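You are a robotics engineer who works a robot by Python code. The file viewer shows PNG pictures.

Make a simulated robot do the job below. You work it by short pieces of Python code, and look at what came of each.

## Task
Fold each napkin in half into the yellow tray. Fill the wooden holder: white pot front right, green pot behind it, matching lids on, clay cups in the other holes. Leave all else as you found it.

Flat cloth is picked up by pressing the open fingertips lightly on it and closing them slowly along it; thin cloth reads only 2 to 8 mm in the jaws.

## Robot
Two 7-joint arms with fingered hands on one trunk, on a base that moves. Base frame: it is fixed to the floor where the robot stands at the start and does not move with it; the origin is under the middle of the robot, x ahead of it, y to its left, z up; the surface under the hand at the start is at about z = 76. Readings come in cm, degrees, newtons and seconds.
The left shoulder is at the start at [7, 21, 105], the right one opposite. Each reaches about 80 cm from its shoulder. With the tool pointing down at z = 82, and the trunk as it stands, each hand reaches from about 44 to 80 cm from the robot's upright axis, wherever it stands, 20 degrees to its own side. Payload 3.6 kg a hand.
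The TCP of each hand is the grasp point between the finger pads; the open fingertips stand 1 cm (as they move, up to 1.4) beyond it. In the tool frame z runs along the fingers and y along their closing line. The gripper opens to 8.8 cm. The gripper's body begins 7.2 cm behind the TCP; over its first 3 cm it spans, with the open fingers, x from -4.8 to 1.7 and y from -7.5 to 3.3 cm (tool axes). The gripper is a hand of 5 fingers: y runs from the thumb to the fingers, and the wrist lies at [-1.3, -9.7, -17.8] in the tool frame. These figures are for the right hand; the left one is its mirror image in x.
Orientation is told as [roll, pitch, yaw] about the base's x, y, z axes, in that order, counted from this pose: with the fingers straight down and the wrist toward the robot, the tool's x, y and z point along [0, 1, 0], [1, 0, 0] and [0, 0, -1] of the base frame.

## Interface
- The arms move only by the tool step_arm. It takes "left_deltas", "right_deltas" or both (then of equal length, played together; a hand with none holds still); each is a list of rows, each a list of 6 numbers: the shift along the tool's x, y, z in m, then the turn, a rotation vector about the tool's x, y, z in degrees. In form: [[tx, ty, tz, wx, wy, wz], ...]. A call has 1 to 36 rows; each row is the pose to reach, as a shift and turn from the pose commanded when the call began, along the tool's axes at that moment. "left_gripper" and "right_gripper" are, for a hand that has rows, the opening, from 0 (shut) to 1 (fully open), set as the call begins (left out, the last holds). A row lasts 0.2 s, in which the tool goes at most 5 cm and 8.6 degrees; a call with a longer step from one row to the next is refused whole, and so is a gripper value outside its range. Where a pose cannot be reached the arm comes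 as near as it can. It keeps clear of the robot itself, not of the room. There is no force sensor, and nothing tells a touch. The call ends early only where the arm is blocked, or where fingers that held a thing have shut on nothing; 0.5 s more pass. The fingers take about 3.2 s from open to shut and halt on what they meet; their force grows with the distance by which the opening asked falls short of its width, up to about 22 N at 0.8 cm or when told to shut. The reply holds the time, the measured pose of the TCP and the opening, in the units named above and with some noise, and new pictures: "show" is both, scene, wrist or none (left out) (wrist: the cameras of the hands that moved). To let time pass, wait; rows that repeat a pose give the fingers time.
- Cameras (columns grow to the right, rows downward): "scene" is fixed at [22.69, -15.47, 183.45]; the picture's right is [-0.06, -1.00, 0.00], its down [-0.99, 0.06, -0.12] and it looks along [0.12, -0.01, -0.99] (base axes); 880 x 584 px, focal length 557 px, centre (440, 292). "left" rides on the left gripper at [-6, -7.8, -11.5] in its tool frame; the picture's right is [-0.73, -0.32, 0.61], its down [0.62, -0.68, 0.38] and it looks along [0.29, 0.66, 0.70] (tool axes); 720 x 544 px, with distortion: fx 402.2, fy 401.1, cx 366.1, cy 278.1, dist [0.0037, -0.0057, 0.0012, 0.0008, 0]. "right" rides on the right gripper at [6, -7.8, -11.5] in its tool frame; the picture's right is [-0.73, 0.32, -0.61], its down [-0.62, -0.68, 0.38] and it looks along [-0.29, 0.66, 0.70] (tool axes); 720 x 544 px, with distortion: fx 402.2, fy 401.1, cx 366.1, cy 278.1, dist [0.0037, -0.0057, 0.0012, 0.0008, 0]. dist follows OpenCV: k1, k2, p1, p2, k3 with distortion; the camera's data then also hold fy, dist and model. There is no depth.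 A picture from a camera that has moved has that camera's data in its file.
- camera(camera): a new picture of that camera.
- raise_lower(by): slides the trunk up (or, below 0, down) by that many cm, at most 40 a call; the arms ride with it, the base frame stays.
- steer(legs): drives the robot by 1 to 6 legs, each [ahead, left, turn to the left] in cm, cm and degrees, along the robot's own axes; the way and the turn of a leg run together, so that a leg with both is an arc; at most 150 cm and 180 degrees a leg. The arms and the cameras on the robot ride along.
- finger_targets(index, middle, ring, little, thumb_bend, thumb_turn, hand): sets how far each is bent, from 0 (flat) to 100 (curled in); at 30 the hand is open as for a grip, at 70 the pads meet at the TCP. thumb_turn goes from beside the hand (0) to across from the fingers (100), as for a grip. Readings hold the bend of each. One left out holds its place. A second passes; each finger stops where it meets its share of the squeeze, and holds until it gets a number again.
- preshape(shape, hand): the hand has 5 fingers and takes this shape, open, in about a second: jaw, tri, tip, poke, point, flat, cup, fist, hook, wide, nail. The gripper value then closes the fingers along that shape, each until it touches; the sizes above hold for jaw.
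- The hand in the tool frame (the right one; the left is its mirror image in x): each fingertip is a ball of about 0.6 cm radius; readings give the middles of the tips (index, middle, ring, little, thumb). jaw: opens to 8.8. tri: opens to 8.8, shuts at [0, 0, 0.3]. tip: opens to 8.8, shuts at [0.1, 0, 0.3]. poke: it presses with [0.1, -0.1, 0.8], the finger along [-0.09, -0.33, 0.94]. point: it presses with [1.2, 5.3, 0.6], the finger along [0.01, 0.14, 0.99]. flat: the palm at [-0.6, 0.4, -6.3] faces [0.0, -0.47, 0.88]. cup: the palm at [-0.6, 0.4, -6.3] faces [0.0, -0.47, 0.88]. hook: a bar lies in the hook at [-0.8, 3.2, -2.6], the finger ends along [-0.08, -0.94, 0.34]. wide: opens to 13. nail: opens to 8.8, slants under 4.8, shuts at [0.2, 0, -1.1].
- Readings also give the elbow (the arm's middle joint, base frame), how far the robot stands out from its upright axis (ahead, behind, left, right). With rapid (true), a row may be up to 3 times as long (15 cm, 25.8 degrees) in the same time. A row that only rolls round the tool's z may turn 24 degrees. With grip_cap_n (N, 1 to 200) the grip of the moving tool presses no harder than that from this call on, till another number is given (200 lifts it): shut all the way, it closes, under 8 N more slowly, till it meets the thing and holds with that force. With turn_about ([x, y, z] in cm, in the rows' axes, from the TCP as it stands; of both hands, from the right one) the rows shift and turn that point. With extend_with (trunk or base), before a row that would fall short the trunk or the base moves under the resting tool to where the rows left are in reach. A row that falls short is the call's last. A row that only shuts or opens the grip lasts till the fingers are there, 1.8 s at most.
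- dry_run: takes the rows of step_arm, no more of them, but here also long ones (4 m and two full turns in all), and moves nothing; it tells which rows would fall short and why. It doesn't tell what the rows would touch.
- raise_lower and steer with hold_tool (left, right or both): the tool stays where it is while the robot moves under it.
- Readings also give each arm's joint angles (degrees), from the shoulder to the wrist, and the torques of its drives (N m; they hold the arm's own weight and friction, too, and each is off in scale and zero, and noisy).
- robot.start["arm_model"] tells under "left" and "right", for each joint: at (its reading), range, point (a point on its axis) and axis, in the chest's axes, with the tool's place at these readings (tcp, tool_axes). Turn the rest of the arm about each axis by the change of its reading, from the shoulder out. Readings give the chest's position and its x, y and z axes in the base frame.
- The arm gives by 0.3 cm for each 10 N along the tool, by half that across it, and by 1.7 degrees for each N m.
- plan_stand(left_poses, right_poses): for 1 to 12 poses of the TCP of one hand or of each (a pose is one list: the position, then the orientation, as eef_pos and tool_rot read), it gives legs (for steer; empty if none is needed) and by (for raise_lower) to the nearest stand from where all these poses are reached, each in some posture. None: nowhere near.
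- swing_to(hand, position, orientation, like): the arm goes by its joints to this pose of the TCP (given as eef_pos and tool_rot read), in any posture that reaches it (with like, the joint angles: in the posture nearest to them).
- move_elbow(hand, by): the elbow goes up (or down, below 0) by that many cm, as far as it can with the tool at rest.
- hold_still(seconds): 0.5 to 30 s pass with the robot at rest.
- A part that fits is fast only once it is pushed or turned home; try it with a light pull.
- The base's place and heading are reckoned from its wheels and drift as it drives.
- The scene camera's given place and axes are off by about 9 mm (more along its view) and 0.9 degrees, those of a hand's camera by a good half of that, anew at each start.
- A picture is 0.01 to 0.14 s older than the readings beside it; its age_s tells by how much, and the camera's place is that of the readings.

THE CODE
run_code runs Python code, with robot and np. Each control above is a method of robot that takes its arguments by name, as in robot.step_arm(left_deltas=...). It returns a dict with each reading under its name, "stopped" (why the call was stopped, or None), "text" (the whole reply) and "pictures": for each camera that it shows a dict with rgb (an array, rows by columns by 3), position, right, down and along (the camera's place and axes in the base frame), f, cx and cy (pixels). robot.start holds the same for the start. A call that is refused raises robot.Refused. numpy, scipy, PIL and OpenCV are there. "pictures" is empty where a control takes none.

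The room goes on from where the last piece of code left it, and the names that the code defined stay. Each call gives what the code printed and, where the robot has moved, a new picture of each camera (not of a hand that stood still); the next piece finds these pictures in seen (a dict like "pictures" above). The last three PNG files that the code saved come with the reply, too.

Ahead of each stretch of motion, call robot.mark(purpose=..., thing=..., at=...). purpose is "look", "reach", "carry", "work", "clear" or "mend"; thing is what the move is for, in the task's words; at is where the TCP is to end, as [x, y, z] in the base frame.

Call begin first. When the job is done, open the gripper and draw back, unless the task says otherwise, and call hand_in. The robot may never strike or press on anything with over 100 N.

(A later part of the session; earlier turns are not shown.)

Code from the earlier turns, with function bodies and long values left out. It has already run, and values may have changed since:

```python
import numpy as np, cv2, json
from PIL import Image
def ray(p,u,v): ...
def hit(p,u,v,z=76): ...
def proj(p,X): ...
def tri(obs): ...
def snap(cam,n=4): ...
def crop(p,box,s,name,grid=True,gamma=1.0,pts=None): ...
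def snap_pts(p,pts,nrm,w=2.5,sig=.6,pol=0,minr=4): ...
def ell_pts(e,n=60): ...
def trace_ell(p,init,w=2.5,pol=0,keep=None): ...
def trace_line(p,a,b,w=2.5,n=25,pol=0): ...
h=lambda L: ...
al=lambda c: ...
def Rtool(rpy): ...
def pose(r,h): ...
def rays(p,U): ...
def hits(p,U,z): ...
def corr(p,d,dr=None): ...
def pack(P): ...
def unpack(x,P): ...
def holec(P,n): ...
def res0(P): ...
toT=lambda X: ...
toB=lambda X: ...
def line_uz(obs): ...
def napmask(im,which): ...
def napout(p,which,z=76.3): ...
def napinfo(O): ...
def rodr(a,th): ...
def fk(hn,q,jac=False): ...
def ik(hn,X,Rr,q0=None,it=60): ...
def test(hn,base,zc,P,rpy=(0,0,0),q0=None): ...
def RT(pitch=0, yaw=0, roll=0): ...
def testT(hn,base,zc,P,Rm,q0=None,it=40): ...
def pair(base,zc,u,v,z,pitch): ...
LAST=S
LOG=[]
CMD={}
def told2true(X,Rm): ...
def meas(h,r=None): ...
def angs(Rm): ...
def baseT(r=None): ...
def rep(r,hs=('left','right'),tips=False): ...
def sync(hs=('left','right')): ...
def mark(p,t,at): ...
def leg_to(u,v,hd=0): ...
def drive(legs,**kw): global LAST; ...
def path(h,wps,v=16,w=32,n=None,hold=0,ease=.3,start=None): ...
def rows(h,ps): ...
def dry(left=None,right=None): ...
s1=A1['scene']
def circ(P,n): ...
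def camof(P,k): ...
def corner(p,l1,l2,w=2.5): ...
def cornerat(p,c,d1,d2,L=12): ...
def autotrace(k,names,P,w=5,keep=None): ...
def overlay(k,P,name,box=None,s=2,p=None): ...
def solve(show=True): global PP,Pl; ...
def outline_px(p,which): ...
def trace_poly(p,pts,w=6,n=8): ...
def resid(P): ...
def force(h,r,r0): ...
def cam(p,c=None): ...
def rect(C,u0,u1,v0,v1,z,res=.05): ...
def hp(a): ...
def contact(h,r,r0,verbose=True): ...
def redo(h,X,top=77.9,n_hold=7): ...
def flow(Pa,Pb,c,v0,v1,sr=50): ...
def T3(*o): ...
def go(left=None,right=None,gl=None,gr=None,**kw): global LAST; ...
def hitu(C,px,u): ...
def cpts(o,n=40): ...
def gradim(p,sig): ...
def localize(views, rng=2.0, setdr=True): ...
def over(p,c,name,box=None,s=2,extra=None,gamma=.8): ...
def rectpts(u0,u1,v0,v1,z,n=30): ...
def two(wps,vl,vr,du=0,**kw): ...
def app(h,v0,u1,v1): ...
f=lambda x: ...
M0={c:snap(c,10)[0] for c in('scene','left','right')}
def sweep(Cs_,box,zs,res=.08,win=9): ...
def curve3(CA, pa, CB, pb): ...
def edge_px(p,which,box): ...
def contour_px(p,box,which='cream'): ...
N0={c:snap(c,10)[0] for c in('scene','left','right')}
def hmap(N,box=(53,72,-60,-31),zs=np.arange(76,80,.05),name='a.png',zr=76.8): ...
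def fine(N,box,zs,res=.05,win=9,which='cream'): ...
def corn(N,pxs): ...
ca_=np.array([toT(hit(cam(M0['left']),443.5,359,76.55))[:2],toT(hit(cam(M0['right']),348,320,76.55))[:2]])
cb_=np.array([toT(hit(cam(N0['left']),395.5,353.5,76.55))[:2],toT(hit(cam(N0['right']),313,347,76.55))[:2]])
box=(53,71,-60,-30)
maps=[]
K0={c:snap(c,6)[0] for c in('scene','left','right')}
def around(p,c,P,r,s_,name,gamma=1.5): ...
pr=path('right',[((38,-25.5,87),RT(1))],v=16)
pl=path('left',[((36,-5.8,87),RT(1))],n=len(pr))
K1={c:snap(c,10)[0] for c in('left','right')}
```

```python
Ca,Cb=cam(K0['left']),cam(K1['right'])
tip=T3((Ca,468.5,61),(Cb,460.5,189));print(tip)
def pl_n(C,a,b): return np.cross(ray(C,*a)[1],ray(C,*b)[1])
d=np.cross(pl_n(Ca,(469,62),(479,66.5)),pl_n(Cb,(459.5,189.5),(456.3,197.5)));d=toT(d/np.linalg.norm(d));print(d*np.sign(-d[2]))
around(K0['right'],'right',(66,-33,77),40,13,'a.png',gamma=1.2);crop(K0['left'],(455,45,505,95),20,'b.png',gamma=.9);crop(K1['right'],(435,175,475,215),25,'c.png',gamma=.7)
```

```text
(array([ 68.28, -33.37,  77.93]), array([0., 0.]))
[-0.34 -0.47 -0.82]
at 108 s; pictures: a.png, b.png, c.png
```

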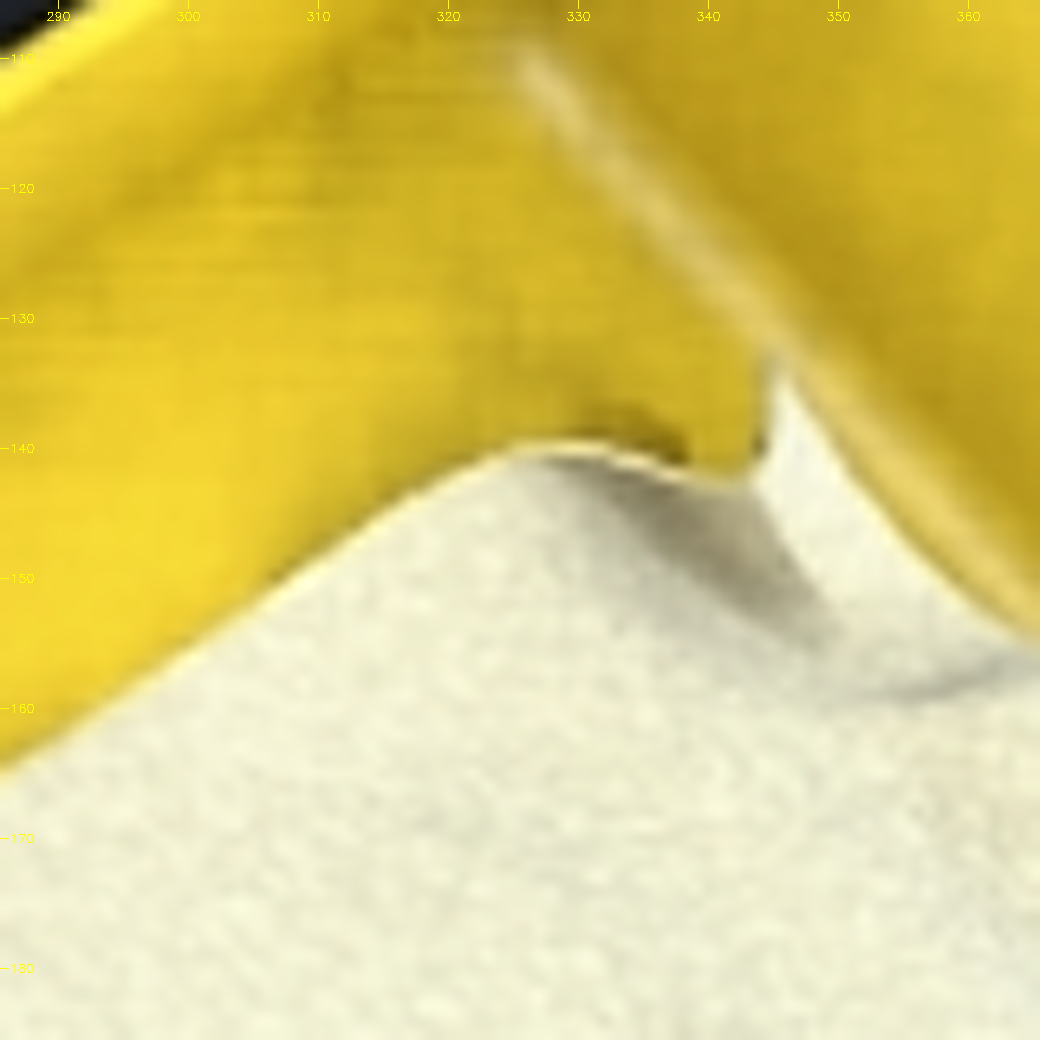

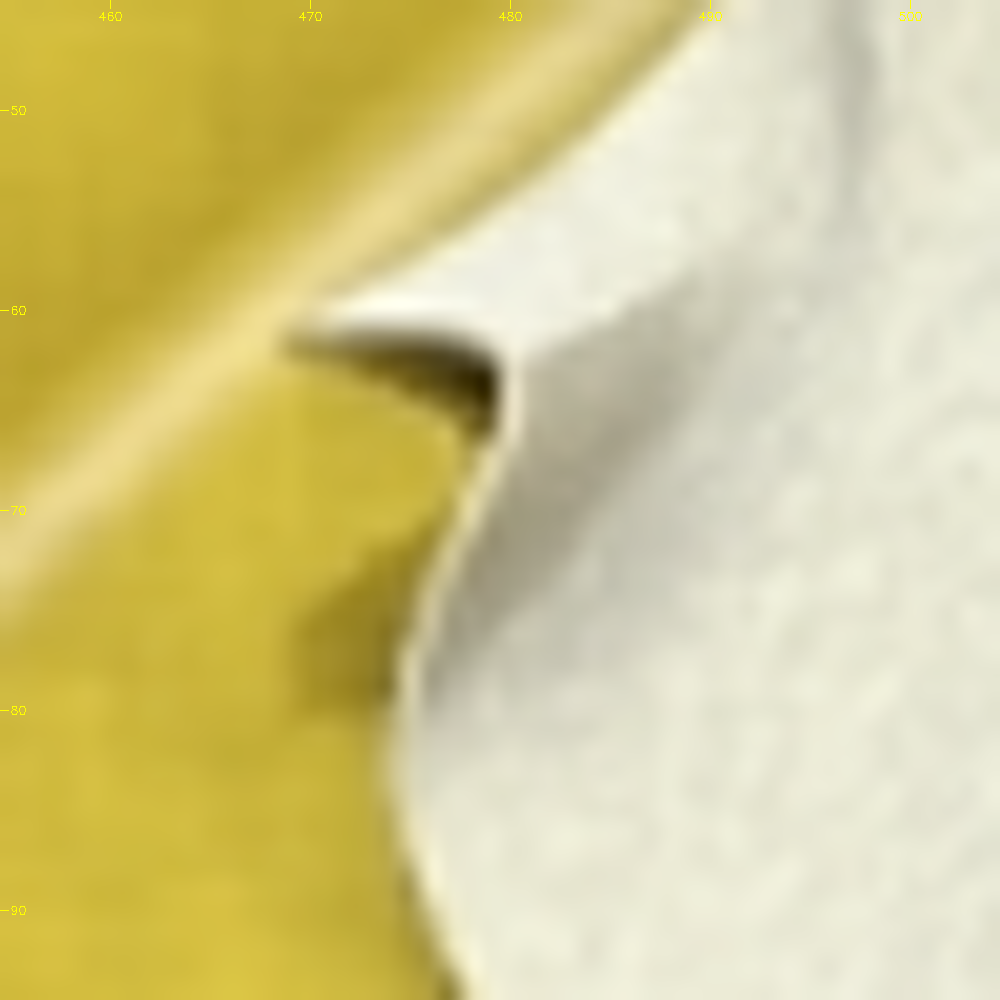

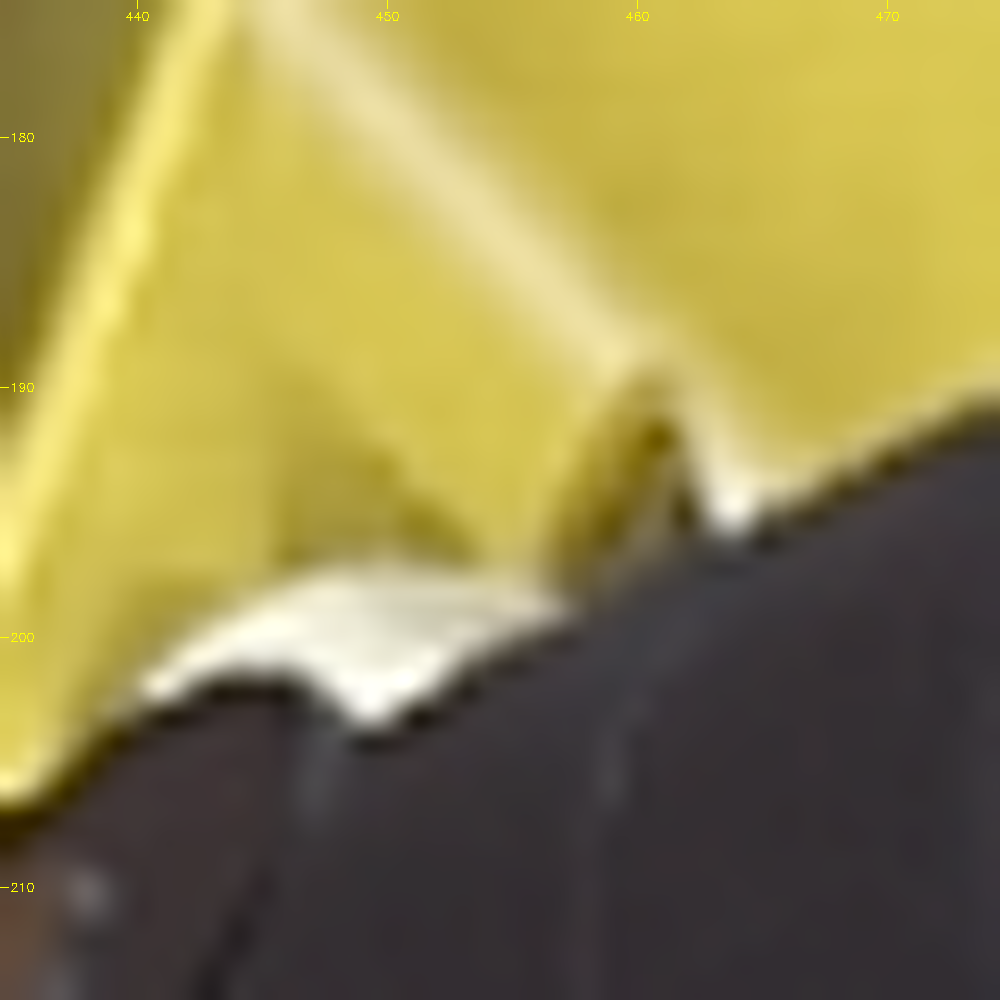

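```python
def touch(h,u,v,z=76.87,p=-.2):
    X0=CMD[h][0];a=path(h,[((u+1,v,81.5),RT(0)),((u,v,77.9),RT(p))],n=8)
    return a+path(h,[((u,v,z),RT(p))],n=3,start=a[-1],ease=.2)
pl=touch('left',28.4,-4.4);pr=touch('right',28.1,-24.9)
t=dry(pl,pr);print(t,len(pl))
if t.startswith('every'):
    rep(go(pl,pr),tips=True)
    K2={c:snap(c,3)[0] for c in('scene','left','right')}
```

```text
every row is in reach
left fingertips at the last pose, as now bent (base frame): [[31.0, -11.4, 76.4], [31.3, -9.9, 76.5], [31.4, -8.6, 76.8], [31.6, -7.3, 78.1], [22.5, -9.3, 76.5]]
right fingertips at the last pose, as now bent (base frame): [[27.2, -30.5, 76.5], [26.9, -31.9, 76.5], [26.8, -33.2, 76.8], [26.6, -34.5, 78.2], [18.5, -29.4, 76.6]] 11
t 111.2 stopped None base [-15.73 -26.7    0.14] chest z 104.94
  left [28.39 -4.44 76.99] p/y/r [ 0.1   0.24 -0.2 ] w 7.62 q [100.0, 66.0, -124.0, 133.0, 35.0, -61.0, 87.0] tq [7.96, 0.11, 4.22, 0.97, -0.2, -0.02, 0.0]
     off cmd [-0.01 -0.04  0.12]
     tips [[-0.48, 4.36, 0.44], [0.88, 4.39, 0.29], [2.26, 4.1, 0.03], [3.64, 4.15, -1.25], [-0.03, -4.25, 0.32]] [36.0, 36.0, 38.0, 39.0, 35.0, 98.0]
  right [ 28.16 -24.96  77.04] p/y/r [-0.   -0.06  0.  ] w 7.64 q [105.0, 9.0, -123.0, 117.0, 51.0, -71.0, 121.0] tq [10.85, 0.23, 4.05, -0.5, -0.05, -0.19, 0.04]
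     off cmd [ 0.06 -0.06  0.17]
     tips [[0.53, 4.22, 0.42], [-0.87, 4.42, 0.3], [-2.32, 4.44, 0.0], [-3.68, 4.43, -1.41], [0.06, -4.54, 0.3]] [36.0, 36.0, 36.0, 36.0, 36.0, 98.0]
  !! ["left joints allow a turn about the tool's z of: [40.0, -100.0]", "right joints allow a turn about the tool's z of: [90.0, -180.0]"]
at 111 s; pictures: scene, right, left
```

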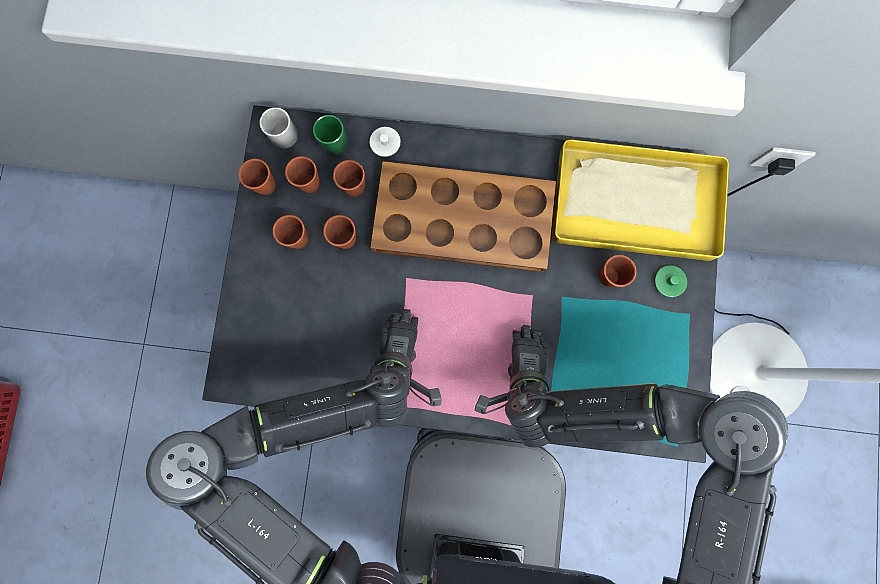

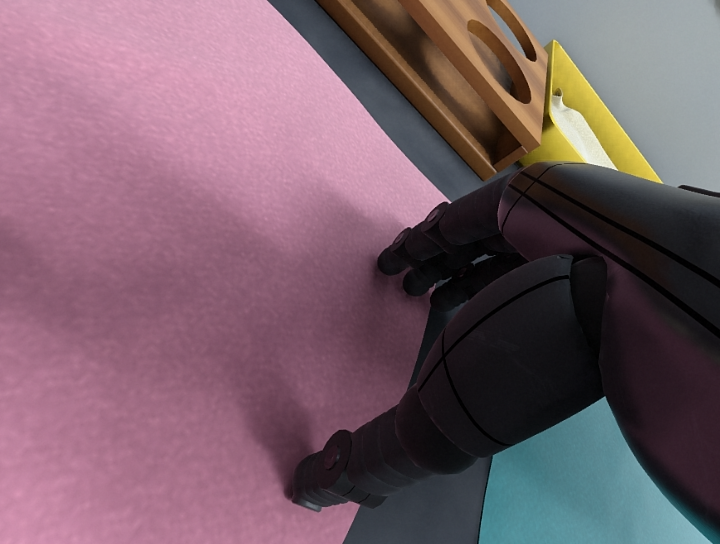

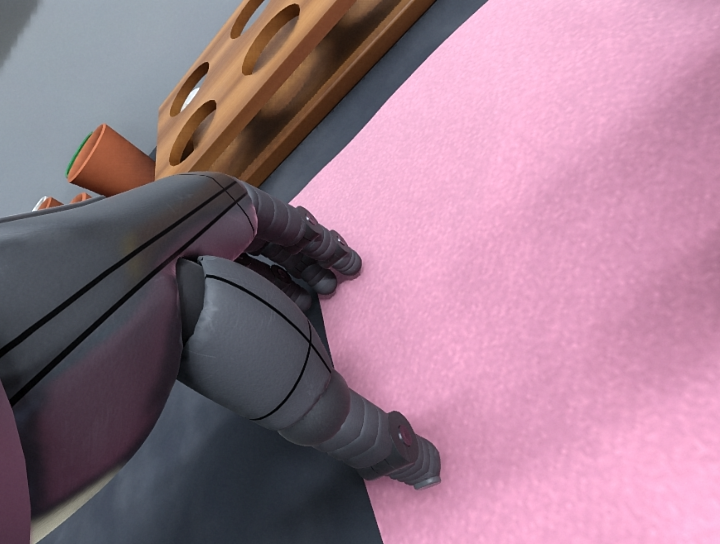

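```python
for c in ('scene','left','right'):
    Image.fromarray(K2[c]['rgb']).save(f'k2_{c}.png')
rep(LAST,tips=True)
print(len(LOG))
for r in LOG[-40:]:
    print(r['time_s'], np.round(toT(np.array(r['left_eef_pos'])),2), r['left_grip_width'], np.round(toT(np.array(r['right_eef_pos'])),2), r['right_grip_width'])
```

```text
t 111.2 stopped None base [-15.73 -26.7    0.14] chest z 104.94
  left [28.39 -4.44 76.99] p/y/r [ 0.1   0.24 -0.2 ] w 7.62 q [100.0, 66.0, -124.0, 133.0, 35.0, -61.0, 87.0] tq [7.96, 0.11, 4.22, 0.97, -0.2, -0.02, 0.0]
     off cmd [-0.01 -0.04  0.12]
     tips [[-0.48, 4.36, 0.44], [0.88, 4.39, 0.29], [2.26, 4.1, 0.03], [3.64, 4.15, -1.25], [-0.03, -4.25, 0.32]] [36.0, 36.0, 38.0, 39.0, 35.0, 98.0]
  right [ 28.16 -24.96  77.04] p/y/r [-0.   -0.06  0.  ] w 7.64 q [105.0, 9.0, -123.0, 117.0, 51.0, -71.0, 121.0] tq [10.85, 0.23, 4.05, -0.5, -0.05, -0.19, 0.04]
     off cmd [ 0.06 -0.06  0.17]
     tips [[0.53, 4.22, 0.42], [-0.87, 4.42, 0.3], [-2.32, 4.44, 0.0], [-3.68, 4.43, -1.41], [0.06, -4.54, 0.3]] [36.0, 36.0, 36.0, 36.0, 36.0, 98.0]
  !! ["left joints allow a turn about the tool's z of: [40.0, -100.0]", "right joints allow a turn about the tool's z of: [90.0, -180.0]"]
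34
1.9 [39.19 14.39 99.53] 8.78 [ 27.57 -26.46  91.29] 8.78
5.7 [28.4  25.25 79.99] 4.33 [27.91  5.78 79.96] 4.35
7.4 [28.36 25.1  76.99] 4.39 [27.81  5.76 77.02] 4.39
9.8 [28.39 25.09 76.8 ] 0.15 [27.76  5.79 76.89] 0.08
13.6 [28.68 25.06 76.99] 6.86 [28.17  5.74 76.99] 6.95
16.6 [28.87 25.05 77.  ] 3.21 [28.29  5.75 77.07] 6.99
18.7 [29.   24.93 76.92] 0.74 [28.3   5.73 77.07] 6.99
21.0 [28.89 25.12 81.49] 0.44 [24.72  6.28 77.11] 6.99
23.9 [28.89 25.09 81.48] 0.44 [33.44 10.14 77.51] 5.04
26.7 [28.87 25.09 81.48] 0.44 [33.28 10.1  77.14] 0.0
29.5 [28.89 24.98 83.03] 0.44 [29.53  7.02 83.02] 0.0
32.2 [33.55 24.88 94.99] 0.44 [33.8   7.29 94.95] 0.0
35.5 [ 38.33 -21.68  94.97] 0.44 [ 38.59 -39.26  95.03] 0.0
40.0 [ 52.63 -38.86  90.52] 0.44 [ 52.99 -56.31  90.51] 0.0
45.4 [ 66.46 -38.65  78.39] 0.44 [ 66.83 -56.1   78.42] 0.0
50.5 [ 64.27 -38.61  84.53] 2.7 [ 64.59 -56.17  84.55] 2.89
54.7 [ 27.98 -36.71  77.  ] 7.62 [ 27.6  -56.5   76.99] 7.41
57.9 [ 46.53 -38.84  88.03] 7.66 [ 45.53 -58.83  87.97] 7.39
59.7 [ 50.85 -35.93  88.05] 7.66 [ 47.96 -55.71  87.99] 7.39
64.1 [ 65.76 -38.81  77.99] 3.57 [ 48.   -55.72  87.97] 7.39
66.6 [ 65.75 -38.74  78.08] 0.0 [ 48.   -55.73  87.97] 7.39
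69.6 [ 60.31 -37.73  83.96] 0.0 [ 48.   -55.71  87.97] 7.39
72.6 [ 58.31 -32.67  85.52] 0.0 [ 48.   -55.69  87.98] 7.39
76.6 [ 58.34 -32.55  85.48] 0.0 [ 63.12 -44.15  77.57] 3.53
79.9 [ 63.3  -39.54  82.5 ] 0.0 [ 59.27 -56.04  77.59] 3.5
83.2 [ 63.34 -39.56  82.47] 0.0 [ 65.   -55.68  77.56] 3.53
85.9 [ 63.3  -39.54  82.49] 0.0 [ 64.96 -55.63  77.73] 0.0
89.7 [ 58.8  -38.29  86.98] 0.0 [ 58.53 -55.97  87.03] 0.0
94.0 [ 52.81 -37.72  92.45] 0.0 [ 52.56 -56.33  92.46] 0.0
98.4 [ 66.69 -37.79  78.36] 0.0 [ 66.57 -56.29  78.44] 0.0
103.3 [ 49.78 -36.88  87.99] 2.68 [ 49.61 -55.35  87.96] 2.81
105.4 [ 41.75 -22.6   87.98] 2.68 [ 43.27 -41.03  87.99] 2.81
108.3 [35.69 -6.61 86.97] 7.71 [ 37.68 -26.33  87.04] 7.66
111.2 [28.1  -5.24 76.99] 7.62 [ 27.83 -25.76  77.04] 7.64
at 111 s; pictures: k2_scene.png, k2_left.png, k2_right.png
```

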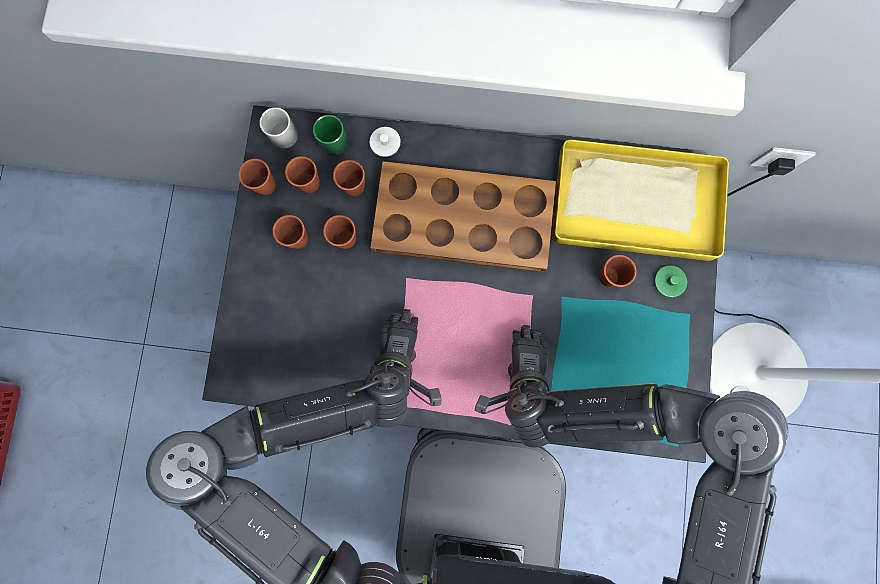

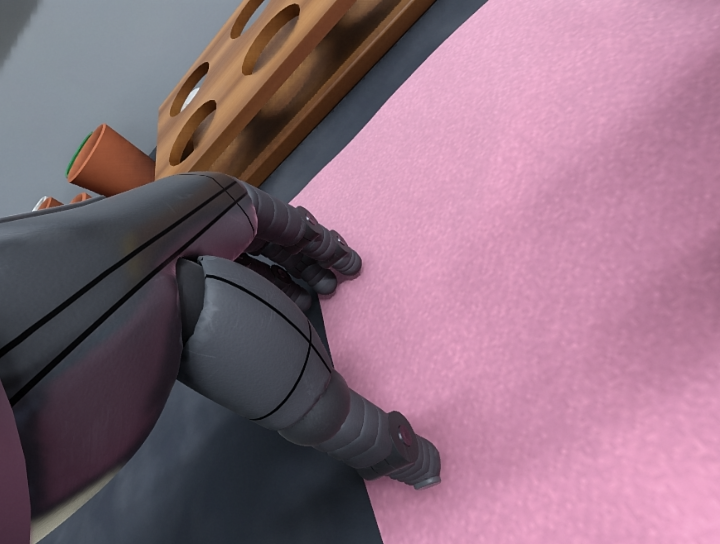

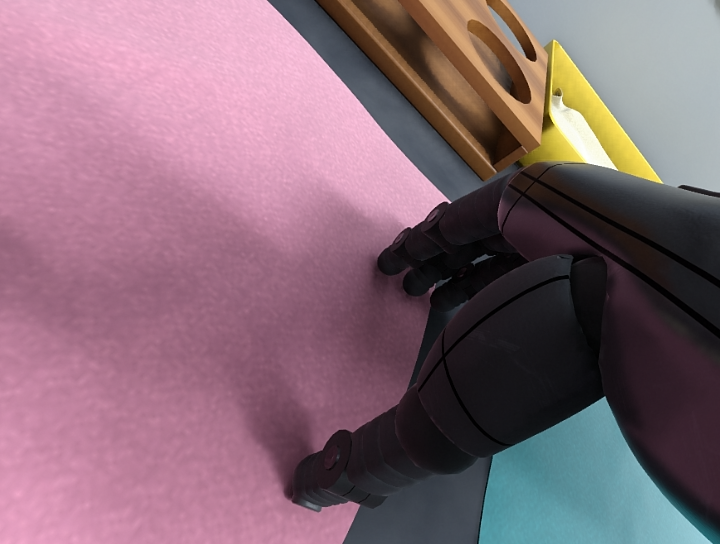

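```python
mark('work','pink napkin',(28.25,-14.6,76.9))
r=go([CMD['left']]*4,[CMD['right']]*4,gl=.38,gr=.38,show='both')
rep(r,tips=True)
```

```text
t 113.5 stopped None base [-15.73 -26.7    0.14] chest z 104.94
  left [28.46 -4.42 76.99] p/y/r [-0.    0.24 -0.1 ] w 1.84 q [100.0, 66.0, -124.0, 133.0, 35.0, -61.0, 87.0] tq [7.47, -1.21, 3.88, 1.7, 0.1, 0.16, 0.05]
     off cmd [ 0.06 -0.02  0.12]
     tips [[-0.48, 1.41, 0.31], [0.87, 1.58, 0.24], [2.23, 0.89, 0.0], [3.61, 1.08, -0.99], [0.01, -1.34, 0.21]] [63.0, 62.0, 68.0, 67.0, 62.0, 100.0]
  right [ 28.17 -24.95  77.03] p/y/r [-0.1  -0.06  0.1 ] w 1.63 q [105.0, 9.0, -123.0, 117.0, 51.0, -71.0, 121.0] tq [11.35, 0.34, 4.43, -0.12, 0.12, 0.03, -0.02]
     off cmd [ 0.07 -0.05  0.16]
     tips [[0.56, 1.31, 0.29], [-0.83, 1.55, 0.3], [-2.29, 1.04, 0.01], [-3.54, 1.19, -1.04], [-0.01, -1.24, 0.21]] [64.0, 61.0, 66.0, 66.0, 63.0, 100.0]
  !! ["left joints allow a turn about the tool's z of: [40.0, -100.0]", "right joints allow a turn about the tool's z of: [90.0, -180.0]"]
at 113 s; pictures: scene, right, left
```

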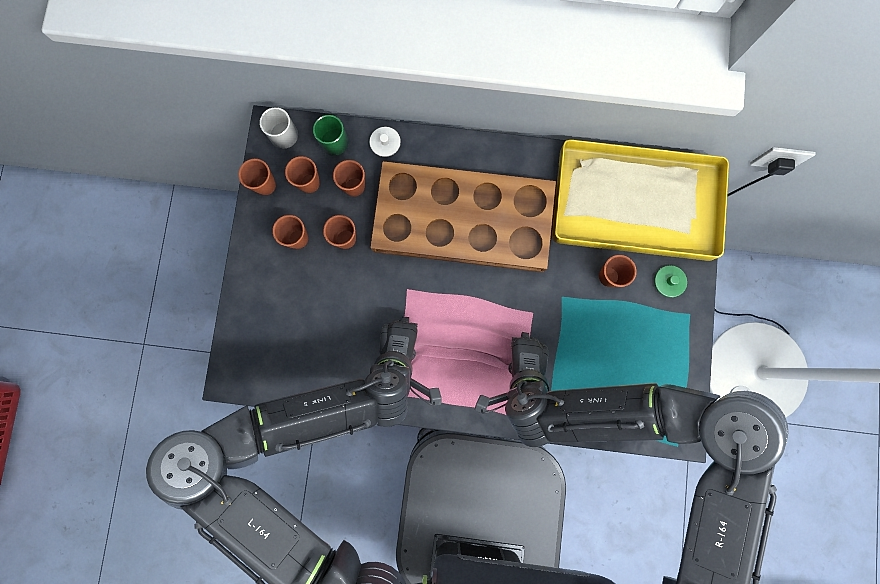

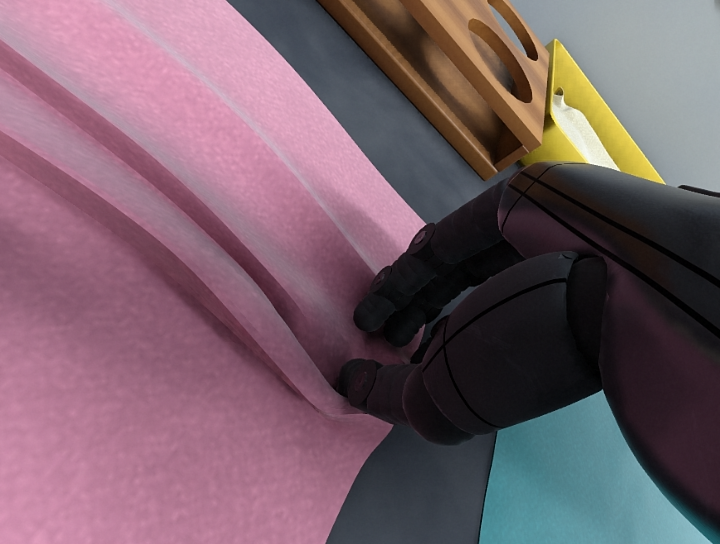

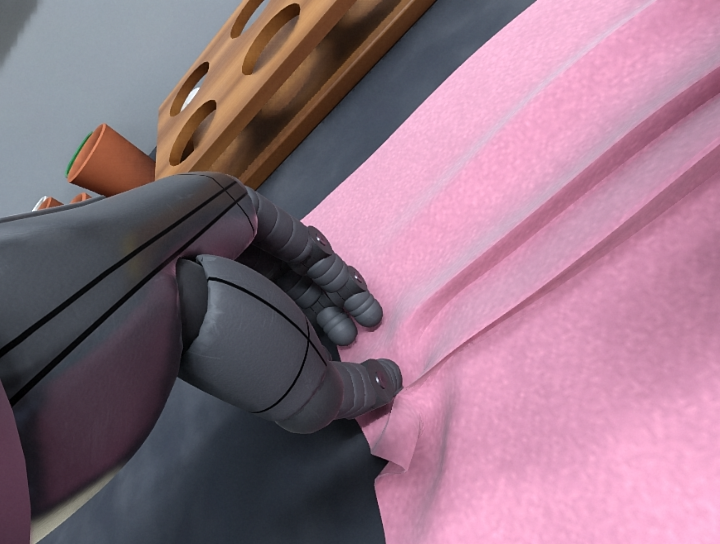

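```python
K3={c:snap(c,3)[0] for c in('scene','left','right')}
crop(K3['left'],(280,240,560,500),3,'a.png',gamma=.8)
crop(K3['right'],(200,220,480,480),3,'b.png',gamma=.55)
im=np.hstack([rect(cam(K2['scene'],'scene'),12,44,-32,2,76.2,.05),rect(cam(K3['scene']),12,44,-32,2,76.2,.05)])
Image.fromarray(im).save('c.png')
```

```text
at 113 s; pictures: a.png, b.png, c.png
```

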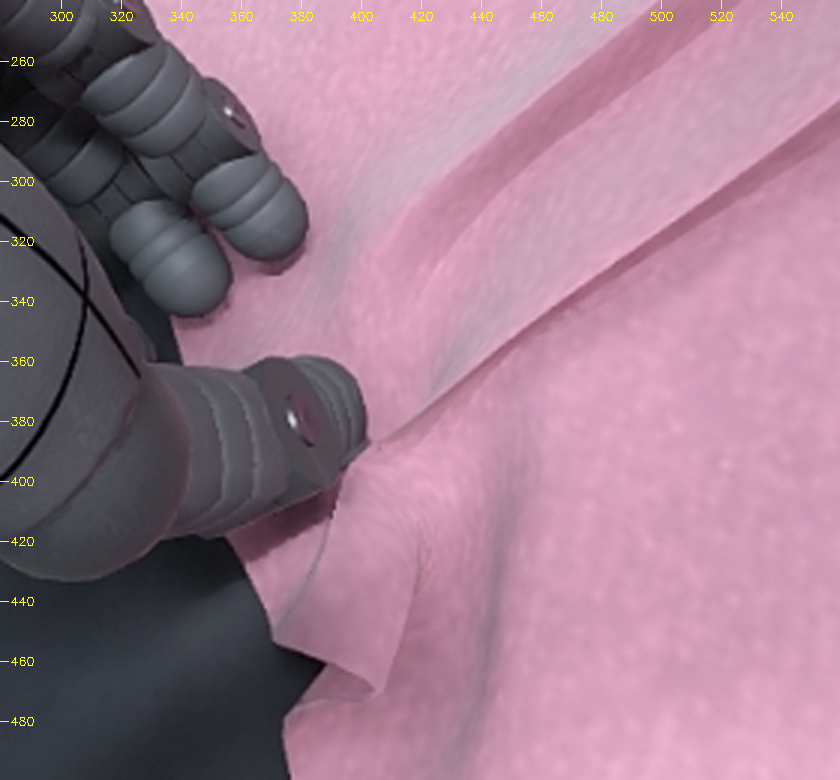

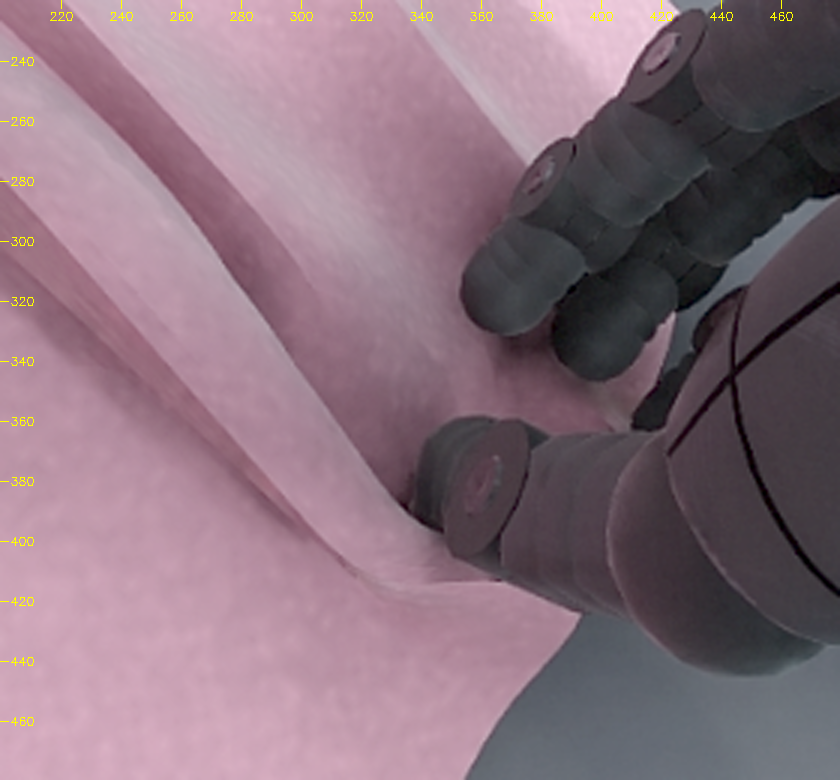

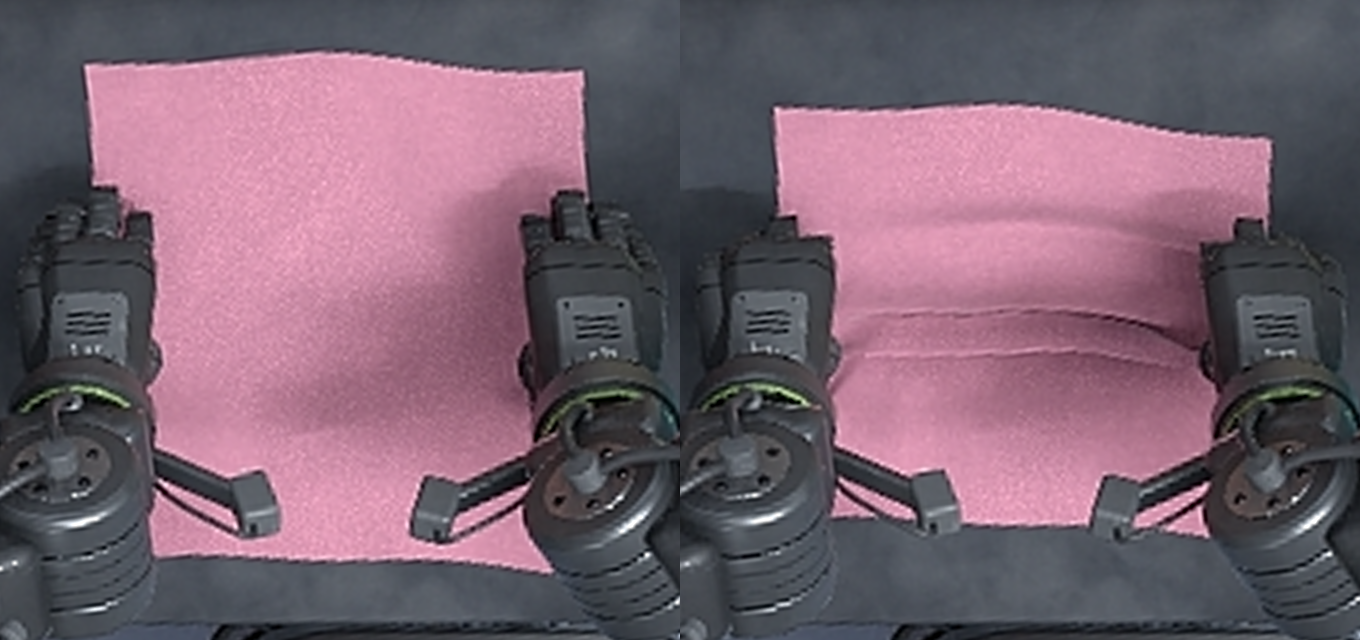

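```python
box=(20,38,-28,-1)
Z,Q=fine(K3,box,np.arange(75.9,79,.05),res=.05,win=6,which='pink')
for u in np.arange(36,21,-.5): print('%4.1f'%u,' '.join('%4.1f'%(Z[int((box[1]-u)/.05),int((box[3]-v)/.05)]-76) if Q[int((box[1]-u)/.05),int((box[3]-v)/.05)]>.45 else '  . ' for v in np.arange(-3,-27,-1.25)))
im=cv2.applyColorMap(np.clip((Z-76)/2.5*255,0,255).astype(np.uint8),cv2.COLORMAP_TURBO)[...,::-1]*(Q>.4)[...,None]
Cl,Cr=cam(K3['left']),cam(K3['right'])
Image.fromarray(np.vstack([np.hstack([im.astype(np.uint8),rect(cam(K3['scene']),*box,77,.05)]),np.hstack([rect(Cl,*box,77,.05),rect(Cr,*box,77,.05)])])).save('a.png')
napinfo(napout(cam(K3['scene']),'pink',76.15))
napinfo(napout(cam(K2['scene'],'scene'),'pink',76.15))
```

```text
36.0   .    .    .    .    .    .    .   0.0  0.0  0.0  0.0  0.0  0.0   .    .    .    .    .    .    . 
35.5   .    .    .    .    .    .    .   0.0  0.0  0.0  0.0  0.0  0.0  0.0   .    .    .    .    .    . 
35.0   .    .    .    .    .    .    .   0.0  0.0  0.0  0.0  0.0  0.0  0.0   .    .    .    .    .    . 
34.5   .    .    .    .    .    .    .   0.0  0.0  0.0  0.0  0.0  0.0  0.0   .    .    .    .    .    . 
34.0   .    .    .    .    .    .    .   0.0  0.1  0.1  0.1  0.1  0.0  0.0   .    .    .    .    .    . 
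33.5   .    .    .    .    .    .    .    .    .    .   1.0   .    .    .    .    .    .    .    .    . 
33.0   .    .    .    .    .    .    .    .    .   0.6  0.7   .   0.8   .    .    .    .    .    .    . 
32.5   .    .    .    .    .    .    .   0.6  0.6  0.7  0.7  0.7  0.8  0.6   .    .    .    .    .    . 
32.0   .    .    .    .    .    .   0.3  0.4  0.5  0.5  0.6  0.6  0.6  0.7   .    .    .    .    .    . 
31.5   .    .    .    .    .    .   0.1  0.3  0.1  0.1  0.2  0.1  0.1  0.3   .    .    .    .    .    . 
31.0   .    .    .    .    .    .   0.1  0.0  0.0  0.1  0.1  0.1  0.1  0.1   .    .    .    .    .    . 
30.5   .    .    .    .    .    .   0.0  0.0  0.0  0.0  0.1  0.1  0.1  0.1   .    .    .    .    .    . 
30.0   .    .    .    .    .    .   0.1  0.1  0.1  0.1  0.1  0.1  0.1   .    .    .    .    .    .    . 
29.5   .    .    .    .    .    .    .  -0.1  0.1  0.3  0.4  0.3  0.4   .    .    .    .    .    .    . 
29.0   .    .    .    .    .    .    .   0.5  0.3  0.6  0.8  1.1  0.5   .    .    .    .    .    .    . 
28.5   .    .    .    .    .    .    .   0.4  0.5  0.4  0.5  1.4   .    .    .    .    .    .    .    . 
28.0   .    .    .    .    .    .    .    .   0.5  1.0  1.2  2.0   .    .    .    .    .    .    .    . 
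27.5   .    .    .    .    .    .    .    .   0.9  1.6  1.6  2.3   .    .    .    .    .    .    .    . 
27.0   .    .    .    .    .    .    .    .   0.8  1.0  1.3   .    .    .    .    .    .    .    .    . 
26.5   .    .    .    .    .    .    .    .    .   1.3  1.3   .    .    .    .    .    .    .    .    . 
26.0   .    .    .    .    .    .    .    .    .   1.3   .    .    .    .    .    .    .    .    .    . 
25.5   .    .    .    .    .    .    .    .    .    .    .    .    .    .    .    .    .    .    .    . 
25.0   .    .    .    .    .    .    .    .    .    .    .    .    .    .    .    .    .    .    .    . 
24.5   .    .    .    .    .    .    .    .    .    .    .    .    .    .    .    .    .    .    .    . 
24.0   .    .    .    .    .    .    .    .    .    .    .    .    .    .    .    .    .    .    .    . 
23.5   .    .    .   2.7   .    .    .    .    .    .    .    .    .    .    .    .    .    .    .    . 
23.0   .    .    .    .    .    .    .    .    .    .    .    .    .    .    .    .    .   1.7   .    . 
22.5   .    .    .    .    .    .    .    .    .    .    .    .    .    .    .    .    .    .    .    . 
22.0   .    .    .    .   2.2   .    .    .    .    .    .    .    .    .    .    .    .    .    .    . 
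21.5   .    .    .    .    .    .    .    .    .    .    .    .    .    .    .    .    .    .    .    . 
 corners FL,FR,NR,NL [[38.6, -3.0], [37.1, -27.4], [21.3, -24.3], [21.9, -5.8]]
  v -26.0 u 33.2..37.2 mid 35.19
  v -22.4 u 20.5..37.5 mid 29.00
  v -18.7 u 18.2..38.2 mid 28.19
  v -15.1 u 17.7..38.8 mid 28.24
  v -11.4 u 19.4..38.7 mid 29.03
  v -7.8 u 20.8..38.4 mid 29.62
  v -4.1 u 32.3..38.6 mid 35.42
  sides at mid -23.3 -5.5
 corners FL,FR,NR,NL [[40.7, -2.5], [40.2, -27.1], [15.5, -25.3], [16.2, -5.8]]
  v -25.8 u 34.2..40.5 mid 37.31
  v -22.1 u 15.8..40.6 mid 28.19
  v -18.4 u 16.1..41.1 mid 28.58
  v -14.8 u 16.0..41.4 mid 28.71
  v -11.1 u 16.1..41.2 mid 28.67
  v -7.5 u 16.2..40.9 mid 28.58
  v -3.8 u 34.0..40.7 mid 37.36
  sides at mid -24.3 -5.7
at 113 s; pictures: a.png
```

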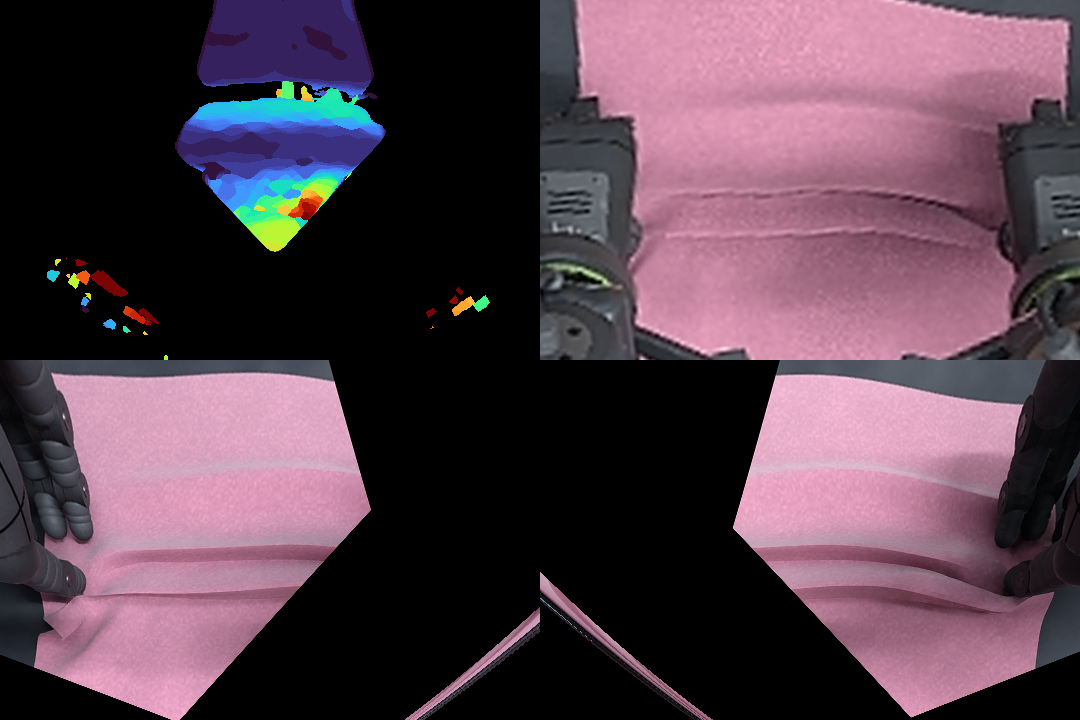

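```python
rowsx=[]
for r in LOG:
    for hh in('left','right'):
        t=np.array(r[hh+'_fingertips']);X,Rm=meas(hh,r)
        W=X+t@Rm.T
        rowsx.append((r[hh+'_grip_width'],hh,r['time_s'],X[2].round(2),angs(Rm)[0],t[[0,1,4],1].tolist(),t[[0,1,4],2].tolist(),np.round(W[[0,1,4],2]-.6,2).tolist()))
seen_=set()
for x in sorted(rowsx,key=lambda a:-a[0]):
    key=(x[1],round(x[0],1),x[3]>78.6)
    if key in seen_ and x[3]>78.6: continue
    seen_.add(key);print(*x)
```

```text
8.78 left 1.9 99.53 -0.1000000000000065 [4.87, 5.03, -4.94] [0.28, 0.3, 0.12] [98.64, 98.62, 98.82]
8.78 right 1.9 91.29 -0.0 [4.81, 5.04, -5.0] [0.19, 0.25, 0.13] [90.5, 90.44, 90.56]
7.71 left 108.3 86.97 0.7999999999999884 [4.42, 4.35, -4.39] [0.38, 0.29, 0.25] [86.05, 86.14, 86.06]
7.66 right 108.3 87.04 0.6999999999999946 [4.22, 4.36, -4.54] [0.42, 0.37, 0.3] [86.07, 86.12, 86.08]
7.64 right 111.2 77.04 -0.0 [4.22, 4.42, -4.54] [0.42, 0.3, 0.3] [76.02, 76.14, 76.14]
7.62 left 54.7 77.0 -1.2722218725854067e-14 [4.24, 4.34, -4.41] [0.37, 0.33, 0.29] [76.03, 76.08, 76.11]
7.62 left 111.2 76.99 0.09999999999999377 [4.36, 4.39, -4.25] [0.44, 0.29, 0.32] [75.96, 76.1, 76.06]
7.41 right 54.7 76.99 0.19999999999998755 [4.27, 4.44, -4.4] [0.29, 0.31, 0.27] [76.12, 76.09, 76.1]
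7.39 right 57.9 87.97 1.8999999999999837 [4.27, 4.3, -4.4] [0.29, 0.28, 0.27] [87.23, 87.23, 86.95]
6.99 right 16.6 77.07 0.09999999999999377 [4.08, 4.18, -4.19] [0.32, 0.46, 0.2] [76.15, 76.02, 76.26]
6.99 right 18.7 77.07 -0.1000000000000065 [4.08, 4.18, -4.19] [0.32, 0.46, 0.2] [76.14, 76.01, 76.28]
6.99 right 21.0 77.11 0.6999999999999946 [4.08, 4.06, -4.19] [0.32, 0.41, 0.2] [76.24, 76.15, 76.26]
6.95 right 13.6 76.99 -0.6000000000000009 [4.08, 4.22, -4.19] [0.32, 0.15, 0.2] [76.03, 76.2, 76.23]
6.86 left 13.6 76.99 -0.30000000000000676 [4.18, 4.09, -4.16] [0.21, 0.31, 0.24] [76.16, 76.06, 76.17]
5.04 right 23.9 77.51 0.8000000000000012 [3.16, 3.26, -3.18] [0.33, 0.38, 0.22] [76.62, 76.58, 76.65]
4.39 left 7.4 76.99 0.30000000000000676 [2.81, 2.82, -2.79] [0.31, 0.27, 0.23] [76.09, 76.13, 76.15]
4.39 right 7.4 77.02 0.09999999999999377 [2.85, 2.78, -2.74] [0.31, 0.26, 0.14] [76.11, 76.17, 76.28]
4.35 right 5.7 79.96 -0.09999999999999377 [2.81, 2.78, -2.74] [0.42, 0.26, 0.14] [78.94, 79.1, 79.22]
4.33 left 5.7 79.99 -0.200000000000013 [2.81, 2.82, -2.78] [0.31, 0.27, 0.29] [79.07, 79.11, 79.11]
3.57 left 64.1 77.99 2.1000000000000094 [2.32, 2.45, -2.4] [0.28, 0.25, 0.2] [77.2, 77.23, 77.1]
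3.53 right 76.6 77.57 -3.0000000000000044 [2.42, 2.31, -2.4] [0.4, 0.36, 0.29] [76.44, 76.49, 76.81]
3.53 right 83.2 77.56 -1.2722218725854067e-14 [2.31, 2.31, -2.4] [0.33, 0.36, 0.29] [76.63, 76.6, 76.67]
3.5 right 79.9 77.59 -2.70000000000001 [2.31, 2.31, -2.4] [0.33, 0.36, 0.29] [76.55, 76.52, 76.81]
3.21 left 16.6 77.0 -1.2722218725854067e-14 [1.54, 3.29, -1.11] [0.19, 0.3, 0.13] [76.21, 76.1, 76.27]
2.89 right 50.5 84.55 18.299999999999994 [2.03, 1.99, -2.12] [0.29, 0.36, 0.17] [84.31, 84.23, 83.12]
2.81 right 103.3 87.96 2.2999999999999967 [1.99, 2.0, -1.97] [0.24, 0.41, 0.3] [87.2, 87.03, 86.98]
2.7 left 50.5 84.53 18.0 [1.99, 1.91, -2.13] [0.34, 0.34, 0.28] [84.22, 84.2, 83.01]
1.84 left 113.5 76.99 -0.0 [1.41, 1.58, -1.34] [0.31, 0.24, 0.21] [76.08, 76.15, 76.18]
1.63 right 113.5 77.03 -0.1000000000000065 [1.31, 1.55, -1.24] [0.29, 0.3, 0.21] [76.14, 76.13, 76.22]
0.74 left 18.7 76.92 0.6000000000000009 [0.53, 1.76, 0.86] [0.3, 0.24, -0.4] [76.03, 76.09, 76.73]
0.44 left 21.0 81.49 -0.09999999999999377 [-0.6, 1.89, 1.3] [-0.04, 0.33, -0.6] [80.93, 80.56, 81.49]
0.44 left 45.4 78.39 21.999999999999993 [-0.52, 1.89, 1.33] [-0.11, 0.33, -0.58] [77.69, 78.2, 78.83]
0.15 left 9.8 76.8 1.2000000000000017 [-0.2, -0.22, -0.81] [0.19, 0.09, -0.02] [76.0, 76.11, 76.2]
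0.08 right 9.8 76.89 0.8000000000000012 [-0.74, -0.41, -1.13] [-0.01, 0.07, 0.06] [76.29, 76.21, 76.21]
0.0 right 26.7 77.14 0.29999999999999405 [0.55, 0.36, -0.54] [0.3, 0.45, 0.3] [76.24, 76.1, 76.24]
0.0 right 29.5 83.02 -0.2000000000000003 [0.66, 0.14, -0.41] [0.31, 0.2, 0.34] [82.11, 82.22, 82.08]
0.0 right 45.4 78.42 22.099999999999998 [0.66, 0.14, -0.41] [0.31, 0.2, 0.34] [77.78, 77.69, 77.35]
0.0 left 66.6 78.08 2.1000000000000094 [0.26, 0.35, -0.88] [0.41, 0.41, 0.39] [77.08, 77.08, 77.06]
0.0 left 69.6 83.96 2.1000000000000094 [0.26, 0.35, -0.88] [0.41, 0.41, 0.39] [82.96, 82.96, 82.94]
0.0 right 85.9 77.73 0.09999999999999377 [0.59, 0.54, -0.62] [0.52, 0.47, 0.5] [76.61, 76.66, 76.63]
0.0 left 98.4 78.36 11.799999999999992 [0.4, 0.35, -0.88] [0.35, 0.41, 0.39] [77.5, 77.43, 77.2]
0.0 right 98.4 78.44 11.899999999999997 [0.7, 0.54, -0.62] [0.45, 0.47, 0.5] [77.54, 77.49, 77.22]
at 113 s; pictures: none, as the robot has not moved
```

```python
mark('mend','pink napkin',(28.25,-14.6,79.3))
pl=path('left',[((28.4,-4.5,79.0),RT(0))],n=2);pr=path('right',[((28.1,-24.8,79.0),RT(0))],n=2)
r=go(pl,pr)
pl=path('left',[((28.2,-4.6,79.3),RT(0))],n=5);pr=path('right',[((27.9,-24.7,79.3),RT(0))],n=5)
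r=go(pl,pr,gl=.8,gr=.8)
rep(r,tips=True)
K4={c:snap(c,3)[0] for c in('scene','left','right')}
box=(14,42,-30,0)
Cl,Cr=cam(K4['left']),cam(K4['right'])
Image.fromarray(np.hstack([rect(cam(K4['scene']),*box,76.5,.05),rect(Cl,*box,77,.05),rect(Cr,*box,77,.05)])).save('a.png')
napinfo(napout(cam(K4['scene']),'pink',76.15))
```

```text
t 116.3 stopped None base [-15.73 -26.7    0.14] chest z 104.93
  left [28.25 -4.63 79.22] p/y/r [-0.1   0.24 -0.2 ] w 7.24 q [102.0, 67.0, -122.0, 135.0, 40.0, -63.0, 84.0] tq [10.06, -0.49, 5.5, 1.44, -0.37, -0.02, 0.04]
     off cmd [ 0.05 -0.03 -0.08]
     tips [[-0.45, 4.09, 0.26], [0.96, 4.12, 0.34], [2.32, 4.05, 0.02], [3.64, 4.09, -1.24], [-0.02, -4.17, 0.33]] [38.0, 38.0, 38.0, 39.0, 36.0, 98.0]
  right [ 27.97 -24.73  79.26] p/y/r [-0.2  -0.06  0.  ] w 7.05 q [107.0, 10.0, -121.0, 118.0, 55.0, -72.0, 120.0] tq [12.71, 0.42, 5.71, -0.5, -0.32, -0.33, 0.04]
     off cmd [ 0.07 -0.03 -0.04]
     tips [[0.55, 4.12, 0.34], [-0.92, 4.06, 0.4], [-2.29, 4.09, 0.1], [-3.61, 4.15, -1.18], [-0.01, -4.16, 0.2]] [38.0, 38.0, 38.0, 39.0, 39.0, 98.0]
  !! ["left joints allow a turn about the tool's z of: [170.0, -100.0]", "right joints allow a turn about the tool's z of: [90.0, -70.0]"]
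 corners FL,FR,NR,NL [[38.4, -2.6], [37.1, -27.4], [21.4, -24.6], [21.5, -5.8]]
  v -26.0 u 34.0..37.2 mid 35.57
  v -22.4 u 20.1..37.5 mid 28.80
  v -18.7 u 18.2..38.2 mid 28.19
  v -15.1 u 17.7..38.8 mid 28.24
  v -11.4 u 19.8..38.7 mid 29.22
  v -7.8 u 20.6..38.6 mid 29.59
  v -4.1 u 33.4..38.6 mid 36.00
  sides at mid -24.3 -5.7
at 116 s; pictures: scene, right, left, a.png
```

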